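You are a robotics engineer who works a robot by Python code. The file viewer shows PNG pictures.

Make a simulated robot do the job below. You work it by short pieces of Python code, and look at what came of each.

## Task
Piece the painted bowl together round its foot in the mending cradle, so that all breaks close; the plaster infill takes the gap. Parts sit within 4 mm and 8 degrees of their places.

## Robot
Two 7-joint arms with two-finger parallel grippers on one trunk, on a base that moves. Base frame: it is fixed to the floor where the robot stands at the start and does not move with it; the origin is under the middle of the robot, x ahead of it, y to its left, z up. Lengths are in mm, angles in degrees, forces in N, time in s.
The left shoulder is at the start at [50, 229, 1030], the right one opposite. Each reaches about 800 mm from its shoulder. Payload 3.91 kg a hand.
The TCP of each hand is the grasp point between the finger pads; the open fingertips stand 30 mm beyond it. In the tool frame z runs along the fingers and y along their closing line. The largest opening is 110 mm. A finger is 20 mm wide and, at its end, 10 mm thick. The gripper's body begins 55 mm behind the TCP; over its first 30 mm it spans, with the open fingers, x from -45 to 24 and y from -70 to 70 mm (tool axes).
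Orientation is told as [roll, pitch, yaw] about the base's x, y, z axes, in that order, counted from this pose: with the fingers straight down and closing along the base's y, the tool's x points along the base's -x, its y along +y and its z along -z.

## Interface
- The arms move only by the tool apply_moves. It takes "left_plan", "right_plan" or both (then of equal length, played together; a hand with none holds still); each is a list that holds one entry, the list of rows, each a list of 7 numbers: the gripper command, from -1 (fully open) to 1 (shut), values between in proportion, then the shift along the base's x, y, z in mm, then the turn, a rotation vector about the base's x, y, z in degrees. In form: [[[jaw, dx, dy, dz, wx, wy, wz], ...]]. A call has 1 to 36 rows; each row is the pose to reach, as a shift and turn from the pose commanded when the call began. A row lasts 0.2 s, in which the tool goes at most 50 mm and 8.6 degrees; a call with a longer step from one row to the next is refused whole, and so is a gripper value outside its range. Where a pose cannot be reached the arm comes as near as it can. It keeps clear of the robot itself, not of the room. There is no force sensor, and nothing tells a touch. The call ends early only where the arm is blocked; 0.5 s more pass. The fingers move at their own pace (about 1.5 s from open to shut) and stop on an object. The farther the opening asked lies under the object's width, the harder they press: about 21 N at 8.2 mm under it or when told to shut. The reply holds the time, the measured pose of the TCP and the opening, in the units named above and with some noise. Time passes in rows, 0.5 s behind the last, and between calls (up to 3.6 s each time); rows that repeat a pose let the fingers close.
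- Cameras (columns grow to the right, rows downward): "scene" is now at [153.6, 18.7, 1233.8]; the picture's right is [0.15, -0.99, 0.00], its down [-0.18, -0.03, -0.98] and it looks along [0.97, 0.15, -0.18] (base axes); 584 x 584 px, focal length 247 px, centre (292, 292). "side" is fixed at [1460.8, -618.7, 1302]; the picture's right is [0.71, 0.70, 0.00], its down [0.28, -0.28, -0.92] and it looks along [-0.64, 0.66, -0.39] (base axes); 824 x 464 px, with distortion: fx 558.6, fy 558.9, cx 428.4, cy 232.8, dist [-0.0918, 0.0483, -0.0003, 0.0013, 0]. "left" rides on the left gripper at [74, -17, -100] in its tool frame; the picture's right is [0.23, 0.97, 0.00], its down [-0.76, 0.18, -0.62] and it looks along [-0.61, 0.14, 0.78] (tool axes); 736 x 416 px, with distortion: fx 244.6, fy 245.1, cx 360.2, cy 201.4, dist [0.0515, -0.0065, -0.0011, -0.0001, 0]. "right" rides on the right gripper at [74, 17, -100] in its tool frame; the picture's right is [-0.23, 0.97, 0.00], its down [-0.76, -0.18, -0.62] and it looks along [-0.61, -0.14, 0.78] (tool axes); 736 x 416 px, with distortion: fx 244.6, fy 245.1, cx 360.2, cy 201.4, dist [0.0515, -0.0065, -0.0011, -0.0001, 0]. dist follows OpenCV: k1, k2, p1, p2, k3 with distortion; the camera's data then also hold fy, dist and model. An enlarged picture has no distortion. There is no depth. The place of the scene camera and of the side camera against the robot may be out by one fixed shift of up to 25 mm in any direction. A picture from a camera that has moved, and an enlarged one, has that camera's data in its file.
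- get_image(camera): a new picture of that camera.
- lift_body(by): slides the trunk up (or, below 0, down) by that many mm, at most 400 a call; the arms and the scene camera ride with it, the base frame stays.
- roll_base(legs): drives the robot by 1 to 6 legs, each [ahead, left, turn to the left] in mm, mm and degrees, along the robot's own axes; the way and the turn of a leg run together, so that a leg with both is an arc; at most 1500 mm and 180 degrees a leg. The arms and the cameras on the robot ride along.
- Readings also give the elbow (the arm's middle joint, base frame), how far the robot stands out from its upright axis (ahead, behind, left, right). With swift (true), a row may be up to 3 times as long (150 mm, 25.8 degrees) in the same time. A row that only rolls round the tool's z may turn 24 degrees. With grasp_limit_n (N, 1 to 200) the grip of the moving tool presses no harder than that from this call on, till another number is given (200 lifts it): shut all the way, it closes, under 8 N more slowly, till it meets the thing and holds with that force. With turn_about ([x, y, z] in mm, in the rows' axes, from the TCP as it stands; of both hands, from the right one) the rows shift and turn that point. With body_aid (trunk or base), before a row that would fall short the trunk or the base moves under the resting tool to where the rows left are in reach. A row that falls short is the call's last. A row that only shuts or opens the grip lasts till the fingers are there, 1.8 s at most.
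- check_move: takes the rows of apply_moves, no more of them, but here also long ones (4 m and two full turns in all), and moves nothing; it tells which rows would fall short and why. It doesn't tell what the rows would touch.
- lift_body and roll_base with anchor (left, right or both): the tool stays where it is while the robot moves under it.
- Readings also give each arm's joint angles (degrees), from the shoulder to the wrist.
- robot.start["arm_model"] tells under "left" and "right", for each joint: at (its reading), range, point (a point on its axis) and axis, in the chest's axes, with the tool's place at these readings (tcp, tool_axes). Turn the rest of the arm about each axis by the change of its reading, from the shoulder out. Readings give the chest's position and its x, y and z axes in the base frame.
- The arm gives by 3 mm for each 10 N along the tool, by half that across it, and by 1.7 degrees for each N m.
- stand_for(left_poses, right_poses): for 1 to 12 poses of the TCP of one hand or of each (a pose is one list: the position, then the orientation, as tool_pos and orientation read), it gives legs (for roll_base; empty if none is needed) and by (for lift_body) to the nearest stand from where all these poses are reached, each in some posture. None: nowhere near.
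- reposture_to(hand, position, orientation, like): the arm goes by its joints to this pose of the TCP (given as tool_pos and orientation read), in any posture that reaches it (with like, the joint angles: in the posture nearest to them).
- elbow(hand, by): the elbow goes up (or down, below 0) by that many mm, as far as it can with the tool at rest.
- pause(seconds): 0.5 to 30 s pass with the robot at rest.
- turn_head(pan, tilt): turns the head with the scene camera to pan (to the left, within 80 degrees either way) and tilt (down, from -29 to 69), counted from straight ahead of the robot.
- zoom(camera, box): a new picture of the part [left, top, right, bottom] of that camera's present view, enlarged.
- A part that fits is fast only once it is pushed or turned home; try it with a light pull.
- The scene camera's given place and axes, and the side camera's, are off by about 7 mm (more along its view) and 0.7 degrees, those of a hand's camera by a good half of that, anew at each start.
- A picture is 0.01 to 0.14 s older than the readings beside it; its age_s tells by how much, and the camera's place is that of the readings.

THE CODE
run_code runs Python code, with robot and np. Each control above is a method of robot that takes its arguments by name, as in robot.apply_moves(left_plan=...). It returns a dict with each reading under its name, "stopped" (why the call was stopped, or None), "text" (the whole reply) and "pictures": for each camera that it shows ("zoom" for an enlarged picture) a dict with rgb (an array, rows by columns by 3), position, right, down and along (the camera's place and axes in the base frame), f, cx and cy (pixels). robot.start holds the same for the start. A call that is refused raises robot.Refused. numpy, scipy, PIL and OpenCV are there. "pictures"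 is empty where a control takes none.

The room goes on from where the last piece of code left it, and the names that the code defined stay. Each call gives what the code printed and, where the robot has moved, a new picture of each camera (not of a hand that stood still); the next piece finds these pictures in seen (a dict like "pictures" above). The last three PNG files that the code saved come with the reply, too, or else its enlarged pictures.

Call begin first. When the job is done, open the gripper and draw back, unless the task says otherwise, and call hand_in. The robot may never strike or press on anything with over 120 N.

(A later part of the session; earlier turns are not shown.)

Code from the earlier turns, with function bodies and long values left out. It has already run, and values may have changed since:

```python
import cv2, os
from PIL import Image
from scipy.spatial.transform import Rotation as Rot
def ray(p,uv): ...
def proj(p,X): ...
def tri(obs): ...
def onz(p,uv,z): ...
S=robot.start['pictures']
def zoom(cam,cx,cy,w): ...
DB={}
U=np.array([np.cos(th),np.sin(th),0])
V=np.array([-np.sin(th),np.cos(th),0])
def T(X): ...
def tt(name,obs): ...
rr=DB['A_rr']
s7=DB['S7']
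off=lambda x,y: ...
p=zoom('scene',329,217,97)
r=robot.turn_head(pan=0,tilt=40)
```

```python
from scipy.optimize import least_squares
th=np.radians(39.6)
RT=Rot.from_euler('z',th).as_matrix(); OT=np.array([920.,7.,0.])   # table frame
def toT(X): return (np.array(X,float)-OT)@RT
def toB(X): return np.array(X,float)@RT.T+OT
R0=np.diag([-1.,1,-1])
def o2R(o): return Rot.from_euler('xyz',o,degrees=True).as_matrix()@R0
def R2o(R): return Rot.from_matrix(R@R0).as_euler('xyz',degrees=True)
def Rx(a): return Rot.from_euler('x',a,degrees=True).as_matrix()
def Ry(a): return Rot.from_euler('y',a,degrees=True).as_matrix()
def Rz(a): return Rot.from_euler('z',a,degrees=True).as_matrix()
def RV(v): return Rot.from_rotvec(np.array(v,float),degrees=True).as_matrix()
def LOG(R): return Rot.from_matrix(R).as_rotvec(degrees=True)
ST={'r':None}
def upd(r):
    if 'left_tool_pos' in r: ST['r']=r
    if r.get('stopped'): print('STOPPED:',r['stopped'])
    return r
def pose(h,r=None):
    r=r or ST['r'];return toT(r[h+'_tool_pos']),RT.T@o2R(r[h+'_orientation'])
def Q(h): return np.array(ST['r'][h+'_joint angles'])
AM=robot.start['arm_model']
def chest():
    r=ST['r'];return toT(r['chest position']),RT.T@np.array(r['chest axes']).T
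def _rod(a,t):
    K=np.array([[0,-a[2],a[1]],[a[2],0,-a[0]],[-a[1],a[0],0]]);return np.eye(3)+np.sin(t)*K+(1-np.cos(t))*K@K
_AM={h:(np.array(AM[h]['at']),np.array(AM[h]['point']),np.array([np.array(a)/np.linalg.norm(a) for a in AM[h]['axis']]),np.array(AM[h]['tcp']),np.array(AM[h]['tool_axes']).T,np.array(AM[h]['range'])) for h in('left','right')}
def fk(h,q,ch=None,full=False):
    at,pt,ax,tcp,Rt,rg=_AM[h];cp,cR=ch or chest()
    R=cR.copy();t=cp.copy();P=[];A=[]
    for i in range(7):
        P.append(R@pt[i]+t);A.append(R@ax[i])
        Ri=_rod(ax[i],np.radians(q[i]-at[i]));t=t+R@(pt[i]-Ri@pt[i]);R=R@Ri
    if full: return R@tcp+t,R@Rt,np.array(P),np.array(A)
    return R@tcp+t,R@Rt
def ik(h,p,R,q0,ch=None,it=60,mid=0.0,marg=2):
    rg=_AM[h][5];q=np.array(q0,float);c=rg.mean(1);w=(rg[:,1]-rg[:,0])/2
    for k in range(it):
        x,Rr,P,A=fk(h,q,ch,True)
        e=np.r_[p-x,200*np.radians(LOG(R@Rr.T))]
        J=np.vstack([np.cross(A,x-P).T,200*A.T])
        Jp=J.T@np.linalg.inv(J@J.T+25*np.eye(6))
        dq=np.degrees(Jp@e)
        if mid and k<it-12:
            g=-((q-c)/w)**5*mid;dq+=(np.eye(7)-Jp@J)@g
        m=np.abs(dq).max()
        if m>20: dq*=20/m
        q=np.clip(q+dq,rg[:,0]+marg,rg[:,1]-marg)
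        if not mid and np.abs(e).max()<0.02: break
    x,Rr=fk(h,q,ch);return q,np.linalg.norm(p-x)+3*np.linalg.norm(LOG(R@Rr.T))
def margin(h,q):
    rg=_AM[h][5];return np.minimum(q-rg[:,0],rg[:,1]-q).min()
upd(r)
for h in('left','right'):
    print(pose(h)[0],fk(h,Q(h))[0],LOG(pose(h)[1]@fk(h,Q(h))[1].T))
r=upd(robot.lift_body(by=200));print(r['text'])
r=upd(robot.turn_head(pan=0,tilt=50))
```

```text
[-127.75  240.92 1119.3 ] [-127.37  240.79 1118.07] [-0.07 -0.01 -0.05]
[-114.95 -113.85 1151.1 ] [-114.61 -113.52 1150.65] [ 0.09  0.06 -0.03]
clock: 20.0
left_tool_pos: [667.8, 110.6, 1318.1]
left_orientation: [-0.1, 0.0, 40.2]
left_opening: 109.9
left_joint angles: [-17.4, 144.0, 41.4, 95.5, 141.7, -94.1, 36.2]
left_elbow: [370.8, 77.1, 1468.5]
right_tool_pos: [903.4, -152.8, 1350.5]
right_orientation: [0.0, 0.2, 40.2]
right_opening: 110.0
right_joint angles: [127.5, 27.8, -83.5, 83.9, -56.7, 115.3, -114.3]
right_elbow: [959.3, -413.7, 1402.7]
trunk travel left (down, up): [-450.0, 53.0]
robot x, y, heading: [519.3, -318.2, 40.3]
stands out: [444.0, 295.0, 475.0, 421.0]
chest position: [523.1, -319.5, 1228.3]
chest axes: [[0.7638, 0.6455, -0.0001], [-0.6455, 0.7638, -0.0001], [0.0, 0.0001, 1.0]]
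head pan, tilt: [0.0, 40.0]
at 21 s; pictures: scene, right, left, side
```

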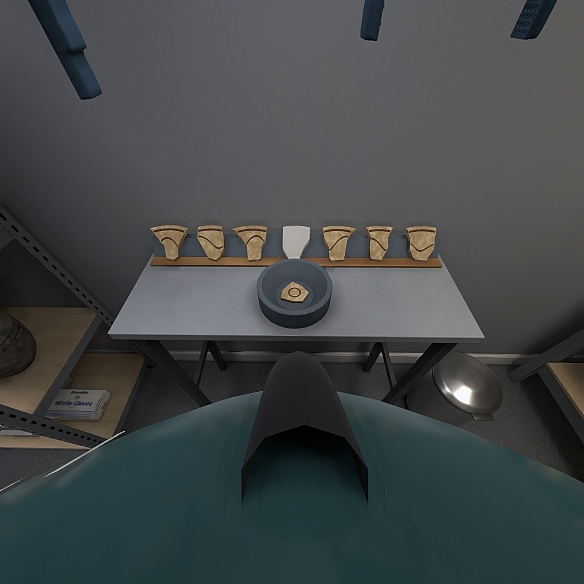

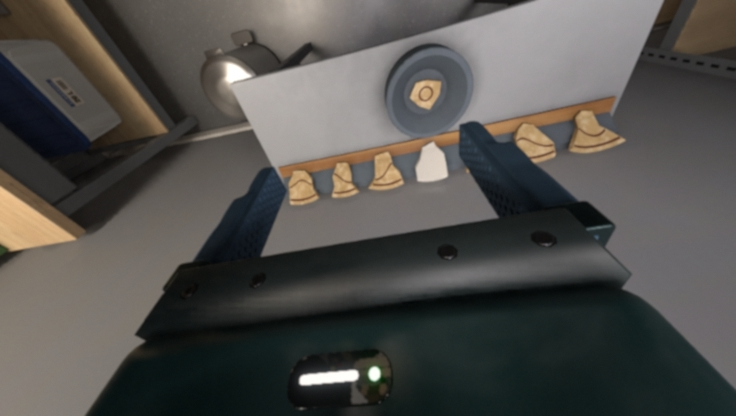

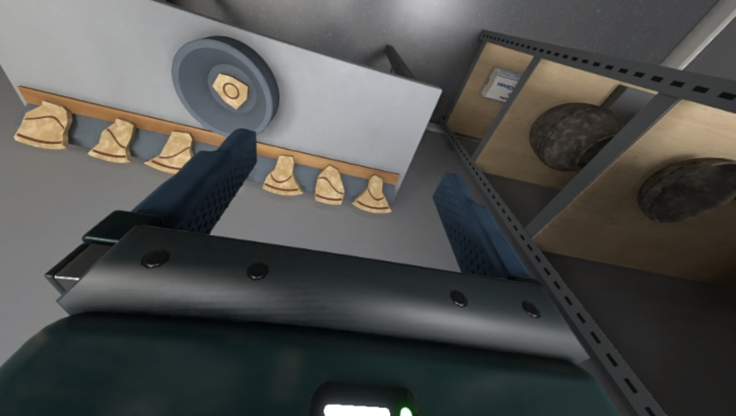

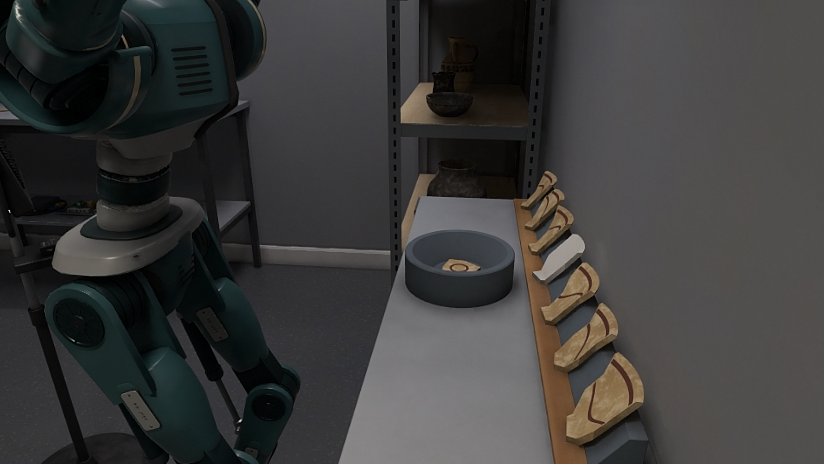

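```python
sc=seen['scene'];print(sc['along'],toT(sc['position']))
print('shelf feet',toT(onz(sc,[(97,447),(140,368)],0)))
print('shelf', toT(onz(robot.start['pictures']['side'],[(394,272)],0)))
print(chest())
rng=np.random.default_rng(0)
def sols(h,p,R,n=30,ch=None):
    rg=_AM[h][5];out=[]
    for i in range(n):
        q,e=ik(h,p,R,rng.uniform(rg[:,0],rg[:,1]),ch,it=80,mid=6)
        if e<1 and not any(np.abs(q-o).max()<12 for o in out): out.append(q)
    out.sort(key=lambda q:-margin(h,q));return out
ch=chest();ch=(ch[0]+[70,0,-30],ch[1])
for h,s in(('left',1),('right',-1)):
    for p,R in [([-30,s*150,1080],R0),([150,s*240,920],Ry(-35)@R0)]:
        print(h,p)
        for q in sols(h,np.array(p,float),R,20,ch): print('  ',q,margin(h,q).round(),fk(h,q,ch,True)[2][3])
```

```text
[ 0.49  0.42 -0.76] [-386.58    3.66 1351.7 ]
shelf feet [[-206.23  918.39    0.  ]
 [ 178.19  873.28    0.  ]]
shelf [[-370.75 1684.62    0.  ]]
(array([-514.  ,    1.34, 1228.4 ]), array([[ 1.  , -0.01,  0.  ],
       [ 0.01,  1.  ,  0.  ],
       [ 0.  ,  0.  ,  1.  ]]))
left [-30, 150, 1080]
   [ 105.07   40.92  -94.8   110.22  -77.57   90.89 -111.71] 24.0 [-159.12  421.4  1261.03]
   [-52.49 145.    57.5  110.2  116.3  -72.72  61.87] 2.0 [-182.43  397.11 1350.42]
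left [150, 240, 920]
   [ 79.3   45.2  -97.05  91.51  50.72 -54.5   60.82] 50.0 [-170.54  439.26 1152.72]
   [ 46.92  37.65 -49.26  91.5   35.21 -72.46  39.58] 43.0 [-203.3   410.26 1033.91]
   [  90.62   42.98 -113.44   91.52 -125.32   47.58 -112.42] 34.0 [-159.09  431.32 1192.93]
   [  67.77   45.04  -80.68   91.52 -133.68   60.78 -125.76] 30.0 [-181.64  438.57 1113.15]
right [-30, -150, 1080]
   [108.31  42.86 -98.6  111.49 103.87 -88.87  68.08] 26.0 [-160.05 -421.14 1271.17]
   [ 103.03   43.21  -92.24  111.46  -78.71   92.76 -111.07] 22.0 [-155.86 -422.42 1251.66]
   [-50.67 143.63  55.33 111.49 116.67 -72.02  61.8 ] 3.0 [-181.94 -395.49 1354.12]
   [ -49.7   144.2    54.06  111.46  -62.52   71.13 -118.7 ] 3.0 [-183.23 -393.12 1358.34]
right [150, -240, 920]
   [ 74.71  47.67 -90.8   92.78  48.95 -56.8   58.74] 51.0 [-173.76 -440.65 1139.2 ]
   [  82.9    47.03 -102.31   92.75 -128.33   52.38 -116.78] 36.0 [-165.96 -438.34 1166.28]
   [ 35.23  28.54 -28.29  92.77  25.14 -79.78  27.04] 35.0 [-216.01 -365.19  982.4 ]
   [ 29.82  14.59 -11.57  92.77  12.89 -84.79  12.46] 30.0 [-224.13 -299.7   946.93]
at 21 s; pictures: none, as the robot has not moved
```

```python
def repo(h,p,R,like):
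    return upd(robot.reposture_to(hand=h,position=toB(p).tolist(),orientation=R2o(RT@R).tolist(),like=[float(a) for a in like]))
for h,s in(('left',1),('right',-1)):
    p=np.array([-130,s*230,1180.]);R=Ry(-15)@R0
    q,e=ik(h,p,R,[100,42,-95,105,90,-80,68],mid=6,it=80);print(q,e)
    try:
        r=repo(h,p,R,q);print(h,Q(h),pose(h)[0])
    except robot.Refused as ex: print('refused',ex)
print(ST['r']['text'])
```

```text
[116.58  60.17 -91.57 124.99  99.66 -93.5   64.46] 2.5300593127679004e-13
left [111.7  60.  -86.7 125.   98.3 -95.5  65. ] [-131.16  230.37 1179.9 ]
[116.13  62.66 -91.17 126.17  99.21 -94.16  64.34] 6.177570500750197e-13
right [113.5  62.7 -88.5 126.1  98.6 -95.2  64.4] [-129.72 -230.38 1179.8 ]
clock: 31.1
left_tool_pos: [671.9, 100.9, 1180.0]
left_orientation: [-0.1, -14.9, 39.7]
left_opening: 109.9
left_joint angles: [113.4, 60.1, -88.7, 125.0, 98.7, -94.4, 64.8]
left_elbow: [366.2, 186.9, 1298.8]
right_tool_pos: [966.9, -253.2, 1179.8]
right_orientation: [0.0, -15.0, 39.6]
right_opening: 110.0
right_joint angles: [113.5, 62.7, -88.5, 126.1, 98.6, -95.2, 64.4]
right_elbow: [992.5, -571.4, 1294.0]
trunk travel left (down, up): [-450.0, 53.0]
robot x, y, heading: [519.3, -318.3, 40.3]
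stands out: [415.0, 295.0, 547.0, 555.0]
chest position: [522.2, -320.2, 1232.0]
chest axes: [[0.7638, 0.6455, 0.0001], [-0.6455, 0.7638, 0.0001], [-0.0001, -0.0001, 1.0]]
head pan, tilt: [0.0, 49.9]
at 31 s; pictures: scene, right, left, side
```

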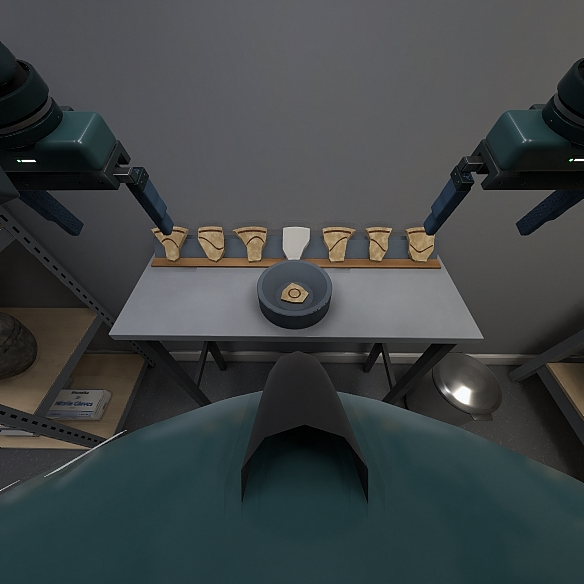

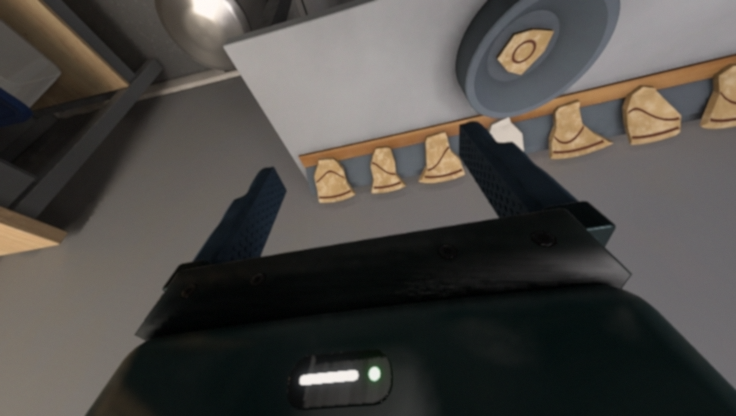

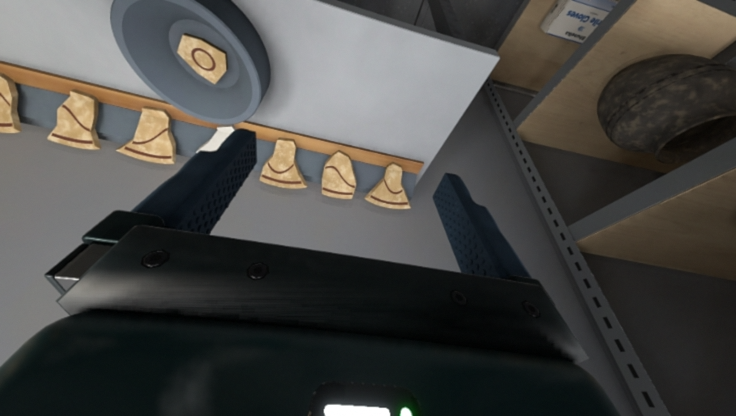

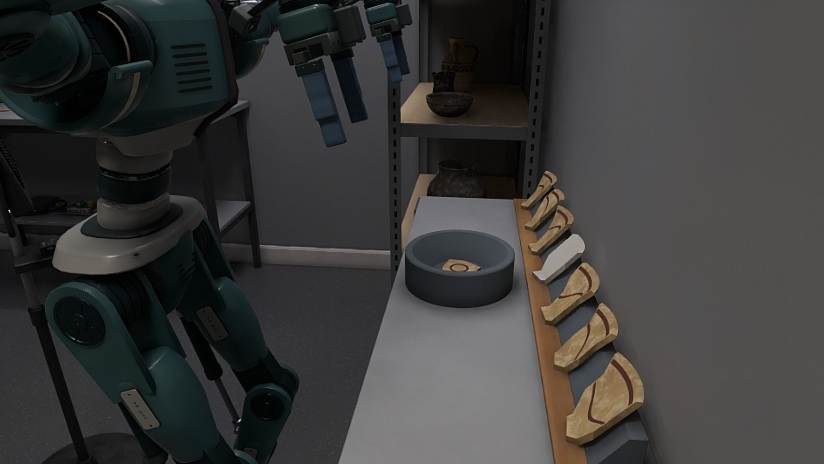

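```python
upd(robot.lift_body(by=-50));upd(robot.roll_base(legs=[[60,0,-0.6]]))
JAW={'left':-1.,'right':-1.};CMD={}
def sync(h=None):
    for k in([h] if h else['left','right']): CMD[k]=pose(k)
sync()
def jaw_of(w): return float(np.clip(1-2*w/110,-1,1))
def plan_rows(h,way,v,w,jaw,hold=0):
    p0,Rc=CMD[h];out=[];pa,Ra=p0,Rc
    for p,R in way:
        p=np.array(p,float);rv=LOG(R@Ra.T)
        n=max(1,int(np.ceil(max(np.linalg.norm(p-pa)/v,np.linalg.norm(rv)/w))))
        for i in range(1,n+1): out.append((pa+(p-pa)*i/n,RV(rv*i/n)@Ra))
        pa,Ra=p,R
    return out+[out[-1]]*hold
def run_poses(plans,jaws=None,**kw):
    jaws=jaws or{}
    for h in jaws: JAW[h]=jaws[h]
    n=max(len(v) for v in plans.values())
    plans={h:v+[v[-1]]*(n-len(v)) for h,v in plans.items()}
    for a in range(0,n,36):
        args={}
        for h,v in plans.items():
            p0,Rc=CMD[h]
            args[h+'_plan']=[[[JAW[h]]+(RT@(p-p0)).tolist()+(RT@LOG(R@Rc.T)).tolist() for p,R in v[a:a+36]]]
        r=upd(robot.apply_moves(**args,**kw))
        for h,v in plans.items(): CMD[h]=v[a:a+36][-1]
        bad=bool(r.get('stopped'))
        for h in plans:
            ep=pose(h)[0]-CMD[h][0];er=LOG(pose(h)[1]@CMD[h][1].T)
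            if np.linalg.norm(ep)>4 or np.linalg.norm(er)>2: print('OFF',h,ep,er);bad=True
        if bad:
            print(r['text'])
            for h in plans: sync(h)
            raise RuntimeError('move fell short')
    return r
def go(h,p=None,R=None,jaw=None,v=35,w=7,hold=1,via=(),**kw):
    p=CMD[h][0] if p is None else np.array(p,float);R=CMD[h][1] if R is None else R
    return run_poses({h:plan_rows(h,list(via)+[(p,R)],v,w,jaw,hold)},{h:jaw} if jaw is not None else None,**kw)
def err(h): return pose(h)[0]-CMD[h][0],LOG(pose(h)[1]@CMD[h][1].T)
SZ={'scene':(584,584),'side':(464,824),'left':(416,736),'right':(416,736)}
def tag(p,cam):
    p=dict(p);p['cam']=cam
    p['t']=toT(p['position']);p['R']=RT.T@np.stack([p['right'],p['down'],p['along']],1)
    p['hands']={h:pose(h) for h in('left','right')}
    return p
def snap(cam):
    return tag(upd(robot.get_image(camera=cam))['pictures'][cam],cam)
def zoomat(cam,X,size,full=None):
    """zoom on table-frame point X, showing about size mm vertically"""
    full=full or snap(cam);H,W=SZ[cam]
    X=np.array(X,float);c=proj(full,toB(X))[0]
    d=toB(X)-full['position'];dist=np.linalg.norm(d);cs=d@full['along']/dist
    h=min(H,max(H/6,size*full['f']/dist/cs**1.7));w=h*W/H
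    x0=np.clip(c[0]-w/2,0,W-w);y0=np.clip(c[1]-h/2,0,H-h)
    z=robot.zoom(camera=cam,box=[float(x0),float(y0),float(x0+w),float(y0+h)])
    return tag(upd(z)['pictures']['zoom'],cam)
go('left',[10,10,1030],R0);print(err('left'),Q('left'))
z=zoomat('left',[0,0,888],110);Image.fromarray(z['rgb']).save('a.png');print({a:b for a,b in z.items() if a!='rgb'})
```

```text
(array([-1.36,  1.54,  1.2 ]), array([-0.2,  0. , -0.2])) [ 98.8  14.6 -94.2  87.1  98.7 -88.4  71.9]
{'position': array([ 873.5,  -36.8, 1132.3]), 'right': array([-0.79,  0.61, -0.  ]), 'down': array([0.48, 0.62, 0.62]), 'along': array([ 0.38,  0.49, -0.78]), 'f': 828.2, 'cx': 400.1, 'cy': 572.4, 'age_s': 0.034, 'cam': 'left', 't': array([ -63.75,   -4.11, 1132.3 ]), 'R': array([[-0.22,  0.76,  0.61],
       [ 0.98,  0.18,  0.13],
       [-0.  ,  0.62, -0.78]]), 'hands': {'left': (array([   8.64,   11.54, 1031.2 ]), array([[-1.,  0., -0.],
       [ 0.,  1., -0.],
       [ 0., -0., -1.]])), 'right': (array([ -72.5 , -233.07, 1130.  ]), array([[-0.97,  0.01,  0.26],
       [ 0.01,  1.  , -0.  ],
       [-0.26,  0.  , -0.97]]))}}
at 36 s; pictures: scene, right, left, side, a.png
```

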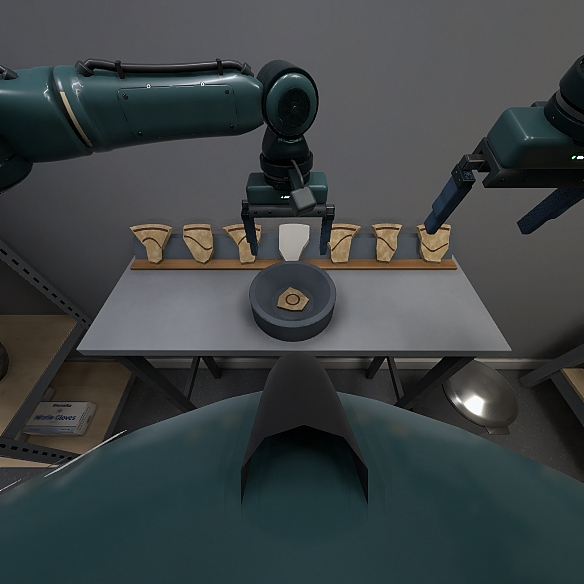

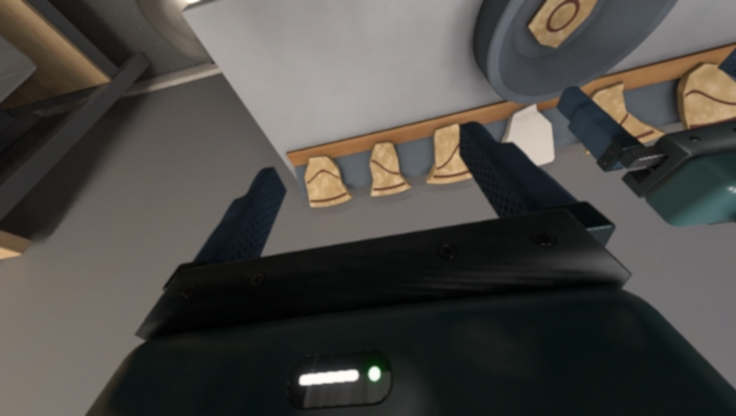

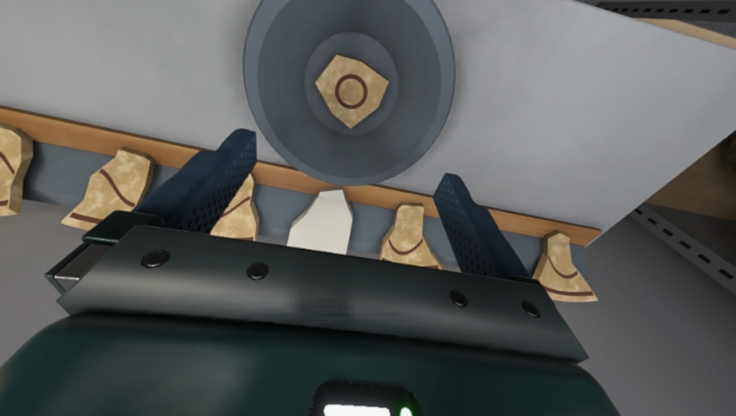

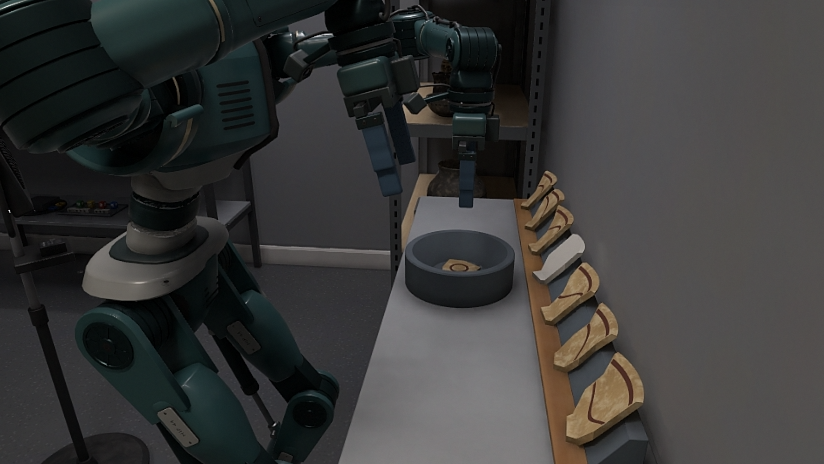

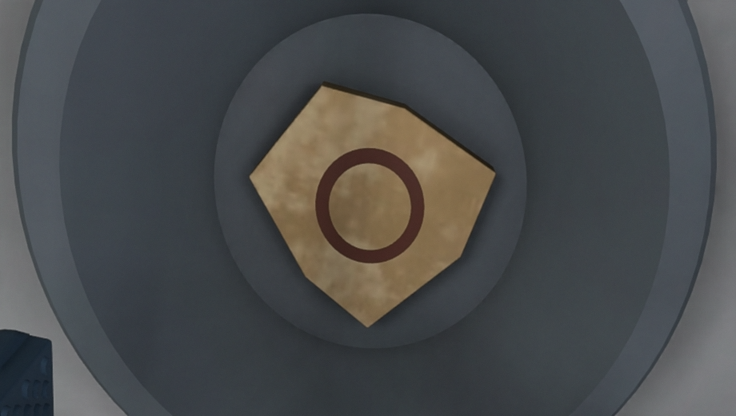

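```python
VIEWS=[]
FOOT=np.array([0,0,888.]);SY=[357,238,119,0,-119,-238,-357]
def addview(cam,items):
    full=snap(cam)
    for name,X,size in items:
        z=zoomat(cam,X,size,full);z['obj']=name;VIEWS.append(z)
def lookpose(h,X,Rr,dist,ang=14,side=0):
    # TCP place so that X lies at dist from the camera, ang degrees off the tool's z towards the fingers
    c=np.array([74,-17 if h=='left' else 17,-100.])
    d=np.array([-np.sin(np.radians(ang)),np.sin(np.radians(side)),np.cos(np.radians(ang))]);d/=np.linalg.norm(d)
    return X-Rr@(c+d*dist)
def safe_reach(h,p,R):
    q,e=ik(h,p,R,Q(h),mid=3);return e<1 and margin(h,q)>4
def calib_run(h):
    s=1 if h=='left' else -1
    for yaw,pit,rol,dist,ang,sd in [(0,0,0,250,14,0),(-40,0,0,220,14,0),(-80,0,0,230,14,10),(-60,-25,0,230,10,-10),(0,-30,0,230,12,15),(35,-20,0,240,12,0),(45,5,0,230,14,-10),(0,10,20,240,10,0),(0,-10,0,340,14,0)]:
        R=Rz(s*yaw)@Ry(pit)@Rx(-s*rol)@R0;p=lookpose(h,FOOT,R,dist,ang,sd)
        tip=min((p+R@[0,y,30])[2] for y in(-65,65))
        ok=safe_reach(h,p,R) and tip>960
        print(h,p,ok,round(tip))
        if not ok: continue
        go(h,p,R,hold=2);addview(h,[('foot',FOOT,90)])
calib_run('left')
R=Ry(-20)@R0
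for k,y in enumerate([-60,60,180,300,420]):
    p=np.array([140,y,1060.])
    if not safe_reach('left',p,R): print('skip',y);continue
    go('left',p,R,hold=2)
    addview('left',[('s%d'%(i+1),[160,SY[i],910],125) for i in range(7) if abs(SY[i]-y)<200])
go('left',[-70,280,1120],Ry(-15)@R0)
print(len(VIEWS),err('left'))
```

```text
left [  13.52   17.   1030.57] True 1001
left [  26.84   -0.33 1001.47] True 971
left [ -18.68  -22.77 1007.88] True 978
left [  38.48   46.06 1014.27] True 987
left [ -34.9   -40.63 1003.87] True 978
left [ -28.95    0.48 1022.87] True 995
left [ -18.95   60.74 1005.75] True 976
left [  53.07   62.61 1002.85] False 953
left [ -48.05   17.   1112.97] True 1083
OFF left [-3.44  1.78  2.3 ] [ 0.1  -0.3  -0.27]
clock: 58.2
left_tool_pos: [683.8, 177.3, 1122.3]
left_orientation: [0.1, -15.3, 39.3]
left_opening: 109.9
left_joint angles: [101.0, 70.3, -75.6, 126.4, 95.0, -99.4, 56.1]
left_elbow: [371.4, 224.0, 1207.5]
right_tool_pos: [1013.0, -219.3, 1129.8]
right_orientation: [0.0, -14.8, 38.9]
right_opening: 110.0
right_joint angles: [112.2, 62.7, -86.9, 126.0, 98.4, -95.9, 64.4]
right_elbow: [1035.3, -537.0, 1241.8]
left joints allow a turn about the tool's z of: [220.0, -110.0]
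trunk travel left (down, up): [-401.0, 102.0]
robot x, y, heading: [568.2, -279.7, 39.9]
stands out: [410.0, 295.0, 579.0, 556.0]
chest position: [568.3, -280.6, 1181.7]
chest axes: [[0.7704, 0.6376, 0.0002], [-0.6376, 0.7704, 0.0001], [-0.0001, -0.0002, 1.0]]
head pan, tilt: [0.0, 49.9]
Traceback (most recent call last):
  File "code14", line 31, in <module>
    go('left',[-70,280,1120],Ry(-15)@R0)
    ~~^^^^^^^^^^^^^^^^^^^^^^^^^^^^^^^^^^
  File "code13", line 39, in go
    return run_poses({h:plan_rows(h,list(via)+[(p,R)],v,w,jaw,hold)},{h:jaw} if jaw is not None else None,**kw)
  File "code13", line 35, in run_poses
    raise RuntimeError('move fell short')
RuntimeError: move fell short
at 58 s; pictures: scene, left, side, 090_zoom.png, 093_zoom.png, 094_zoom.png
```

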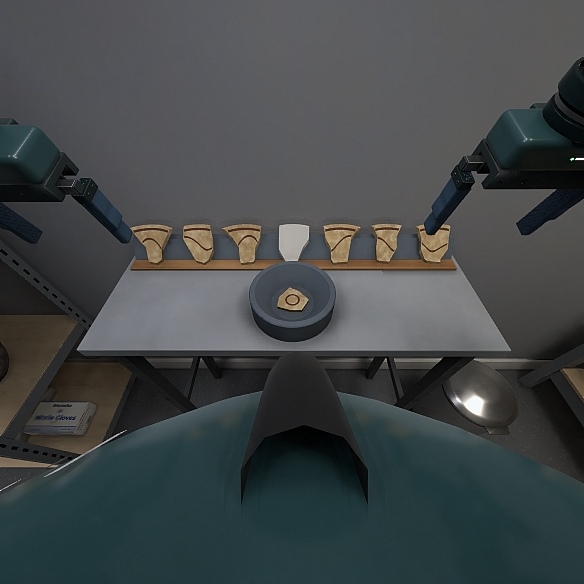

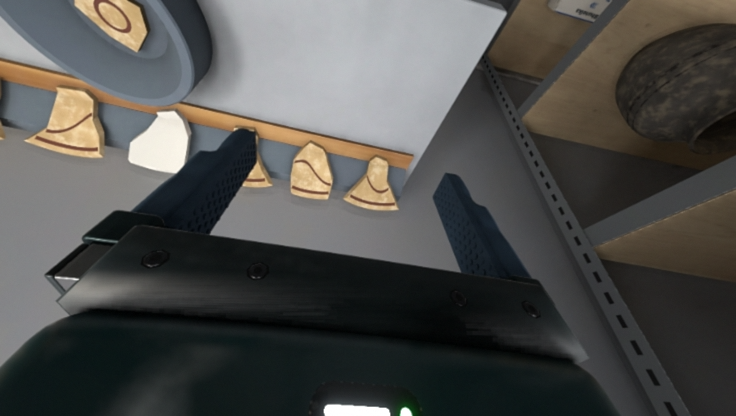

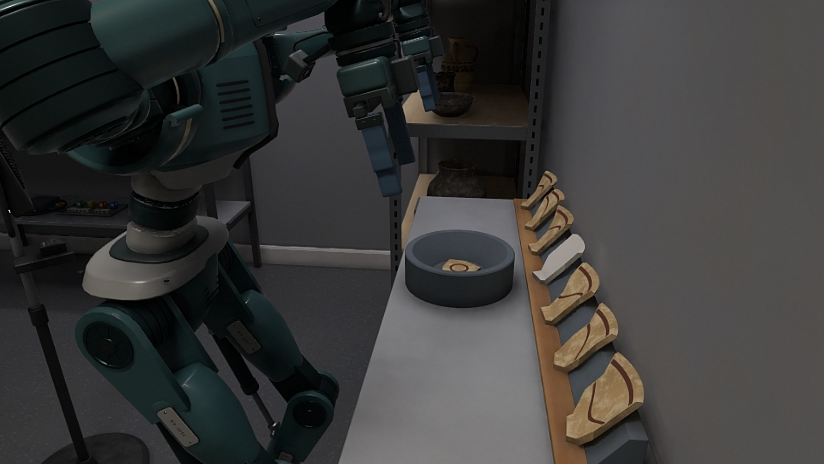

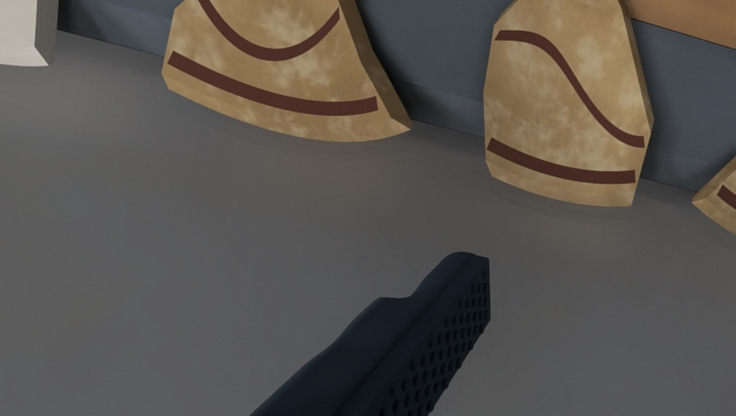

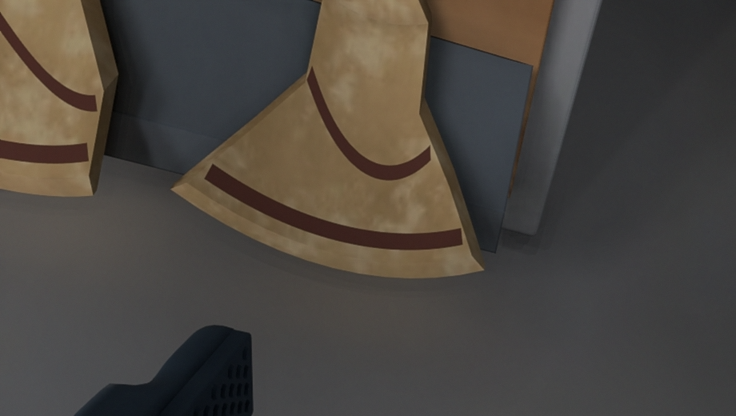

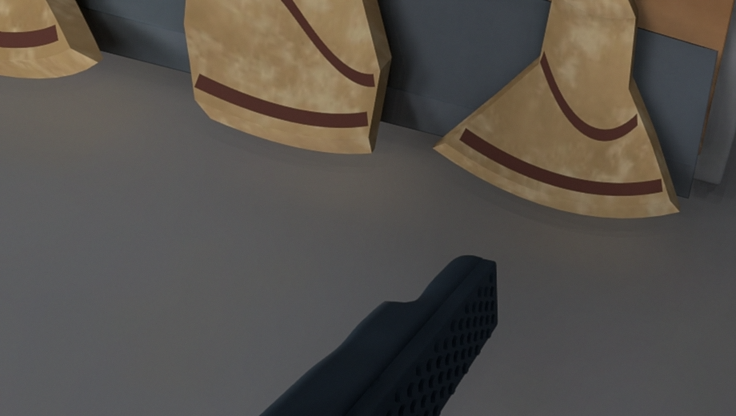

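```python
def go(h,p=None,R=None,jaw=None,v=35,w=7,hold=1,via=(),resync=True,**kw):
    p=CMD[h][0] if p is None else np.array(p,float);R=CMD[h][1] if R is None else R
    if resync: sync(h)
    return run_poses({h:plan_rows(h,list(via)+[(p,R)],v,w,jaw,hold)},{h:jaw} if jaw is not None else None,**kw)
VIEWS=[v for v in VIEWS if v['obj']=='foot']
def shard_run(h,ys):
    R=Ry(-6)@R0
    for y in ys:
        p=np.array([140,y,1070.])
        if not safe_reach(h,p,R): print('skip',y);continue
        go(h,p,R,hold=2);print(err(h)[0],end=' ')
        addview(h,[('s%d'%(i+1),[160,SY[i],910],125) for i in range(7) if abs(SY[i]-y)<130])
shard_run('left',[420,300,180,60,0])
go('left',[-70,280,1120],Ry(-15)@R0)
calib_run('right')
shard_run('right',[0,-60,-180,-300,-420])
go('right',[-70,-280,1120],Ry(-15)@R0)
def sheet(vs,name,cols=4,sc=0.5):
    ims=[cv2.resize(v if isinstance(v,np.ndarray) else v['rgb'],None,fx=sc,fy=sc,interpolation=cv2.INTER_AREA if sc<1 else cv2.INTER_CUBIC) for v in vs]
    H=max(i.shape[0] for i in ims);W=max(i.shape[1] for i in ims)
    out=np.zeros((H*((len(ims)+cols-1)//cols),W*cols,3),np.uint8)
    for k,i in enumerate(ims): out[k//cols*H:k//cols*H+i.shape[0],k%cols*W:k%cols*W+i.shape[1]]=i
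    Image.fromarray(out).save(name)
sheet([v for v in VIEWS if v['obj']=='foot'],'a.png');sheet([v for v in VIEWS if v['obj']!='foot'],'b.png')
print([(i,v['cam'][0],v['obj']) for i,v in enumerate(VIEWS)])
```

```text
OFF left [ 3.86 -1.84 -0.4 ] [-0.3   0.3   0.07]
clock: 60.4
left_tool_pos: [764.3, 420.9, 1069.6]
left_orientation: [-0.3, -5.7, 39.7]
left_opening: 109.9
left_joint angles: [95.7, 44.6, -84.3, 51.6, 86.7, -94.6, 7.0]
left_elbow: [510.2, 233.9, 1208.6]
right_tool_pos: [1012.8, -219.2, 1129.8]
right_orientation: [0.0, -14.9, 39.1]
right_opening: 110.0
right_joint angles: [112.2, 62.7, -86.9, 126.1, 98.4, -95.9, 64.4]
right_elbow: [1035.3, -537.0, 1241.8]
left joints allow a turn about the tool's z of: [180.0, -160.0]
trunk travel left (down, up): [-401.0, 102.0]
robot x, y, heading: [568.2, -279.7, 39.9]
stands out: [637.0, 295.0, 493.0, 555.0]
chest position: [568.2, -280.6, 1181.7]
chest axes: [[0.7704, 0.6376, 0.0003], [-0.6376, 0.7704, -0.0001], [-0.0003, -0.0001, 1.0]]
head pan, tilt: [0.0, 49.9]
Traceback (most recent call last):
  File "code15", line 14, in <module>
    shard_run('left',[420,300,180,60,0])
    ~~~~~~~~~^^^^^^^^^^^^^^^^^^^^^^^^^^^
  File "code15", line 12, in shard_run
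    go(h,p,R,hold=2);print(err(h)[0],end=' ')
    ~~^^^^^^^^^^^^^^
  File "code15", line 5, in go
    return run_poses({h:plan_rows(h,list(via)+[(p,R)],v,w,jaw,hold)},{h:jaw} if jaw is not None else None,**kw)
  File "code13", line 35, in run_poses
    raise RuntimeError('move fell short')
RuntimeError: move fell short
at 60 s; pictures: scene, left, side
```

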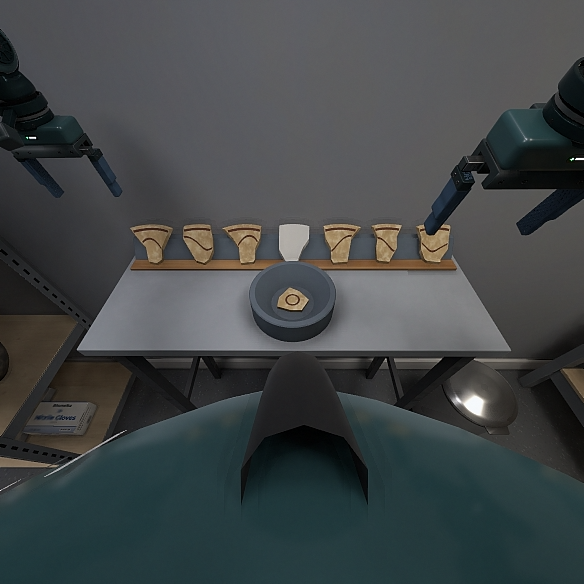

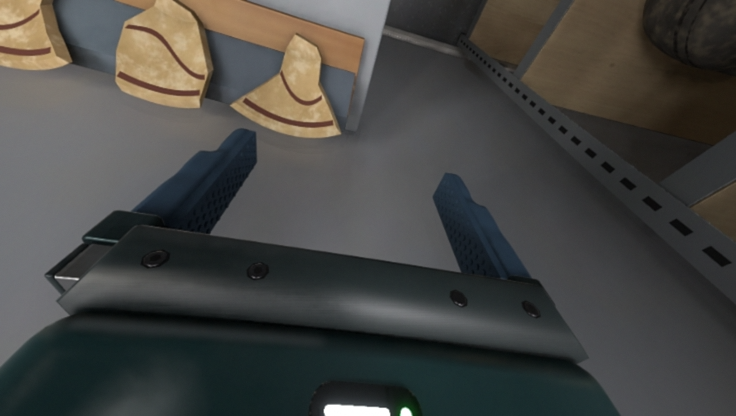

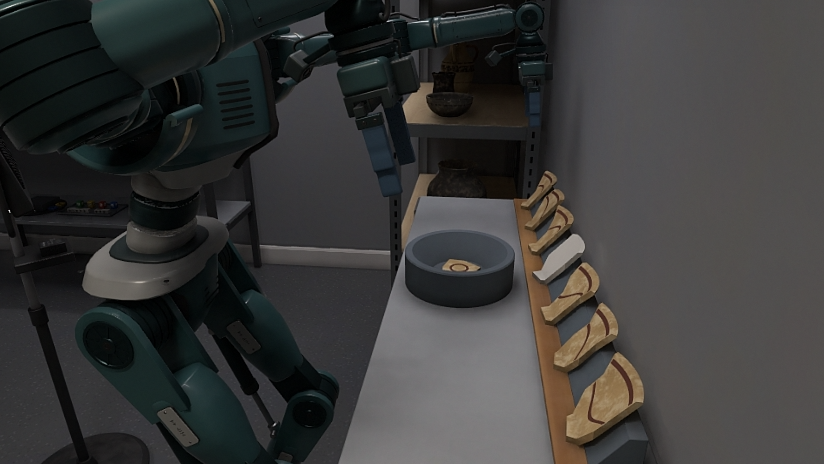

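```python
BIAS={h:(np.zeros(3),np.zeros(3)) for h in CMD}
def run_poses(plans,jaws=None,tol=8,**kw):
    jaws=jaws or{}
    for h in jaws: JAW[h]=jaws[h]
    n=max(len(v) for v in plans.values())
    plans={h:v+[v[-1]]*(n-len(v)) for h,v in plans.items()}
    for a in range(0,n,36):
        args={}
        for h,v in plans.items():
            p0,Rc=CMD[h]
            args[h+'_plan']=[[[JAW[h]]+(RT@(p-p0)).tolist()+(RT@LOG(R@Rc.T)).tolist() for p,R in v[a:a+36]]]
        r=upd(robot.apply_moves(**args,**kw))
        for h,v in plans.items(): CMD[h]=v[a:a+36][-1]
        bad=bool(r.get('stopped'))
        for h in plans:
            ep,er=err(h)
            if np.linalg.norm(ep)>tol or np.linalg.norm(er)>3: print('OFF',h,ep,er);bad=True
        if bad:
            print(r['text'])
            for h in plans: sync(h)
            raise RuntimeError('move fell short')
    return r
def fine(h,p=None,R=None,tol=0.5,n=3):
    p=CMD[h][0] if p is None else np.array(p,float);R=CMD[h][1] if R is None else R
    for i in range(n):
        a,b=pose(h)
        if np.linalg.norm(a-p)<tol and np.linalg.norm(LOG(b@R.T))<0.3: break
        go(h,p,R,v=5,w=2,hold=1)
    return pose(h)[0]-p,LOG(pose(h)[1]@R.T)
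shard_run('left',[420,300,180,60,0])
go('left',[-70,280,1120],Ry(-15)@R0)
calib_run('right')
shard_run('right',[0,-60,-180,-300,-420])
go('right',[-70,-280,1120],Ry(-15)@R0)
def sheet(vs,name,cols=4,sc=0.5):
    ims=[cv2.resize(v if isinstance(v,np.ndarray) else v['rgb'],None,fx=sc,fy=sc,interpolation=cv2.INTER_AREA if sc<1 else cv2.INTER_CUBIC) for v in vs]
    H=max(i.shape[0] for i in ims);W=max(i.shape[1] for i in ims)
    out=np.zeros((H*((len(ims)+cols-1)//cols),W*cols,3),np.uint8)
    for k,i in enumerate(ims): out[k//cols*H:k//cols*H+i.shape[0],k%cols*W:k%cols*W+i.shape[1]]=i
    Image.fromarray(out).save(name)
sheet([v for v in VIEWS if v['obj']=='foot'],'a.png');sheet([v for v in VIEWS if v['obj']!='foot'],'b.png')
print([(i,v['cam'][0],v['obj']) for i,v in enumerate(VIEWS)])
```

```text
[-0.89 -1.15 -0.3 ] [1.84 2.77 2.  ] [-0.73  1.21 -0.8 ] [ 1.27 -2.18  0.8 ] [-1.46 -0.4   0.3 ] right [  13.52  -17.   1030.57] True 1001
right [  26.84    0.33 1001.47] True 971
right [  58.82    9.1  1007.88] True 978
right [ -29.68   -6.71 1014.27] True 987
right [ -34.9   -74.63 1003.87] True 978
right [ -28.95   -0.48 1022.87] True 995
right [  36.7    -5.09 1005.75] True 976
right [  53.07  -62.61 1002.85] False 953
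right [ -48.05  -17.   1112.97] True 1083
[-0.13 -4.75 -2.4 ] [-3.77  2.85  0.8 ] [ 2.1  -0.11 -1.6 ] [0.07 1.65 0.1 ] [ 2.73 -1.9   1.5 ] [(0, 'l', 'foot'), (1, 'l', 'foot'), (2, 'l', 'foot'), (3, 'l', 'foot'), (4, 'l', 'foot'), (5, 'l', 'foot'), (6, 'l', 'foot'), (7, 'l', 'foot'), (8, 'l', 's1'), (9, 'l', 's1'), (10, 'l', 's2'), (11, 'l', 's2'), (12, 'l', 's3'), (13, 'l', 's3'), (14, 'l', 's4'), (15, 'l', 's3'), (16, 'l', 's4'), (17, 'l', 's5'), (18, 'r', 'foot'), (19, 'r', 'foot'), (20, 'r', 'foot'), (21, 'r', 'foot'), (22, 'r', 'foot'), (23, 'r', 'foot'), (24, 'r', 'foot'), (25, 'r', 'foot'), (26, 'r', 's3'), (27, 'r', 's4'), (28, 'r', 's5'), (29, 'r', 's4'), (30, 'r', 's5'), (31, 'r', 's5'), (32, 'r', 's6'), (33, 'r', 's6'), (34, 'r', 's7'), (35, 'r', 's7')]
at 93 s; pictures: scene, right, left, side, a.png, b.png
```

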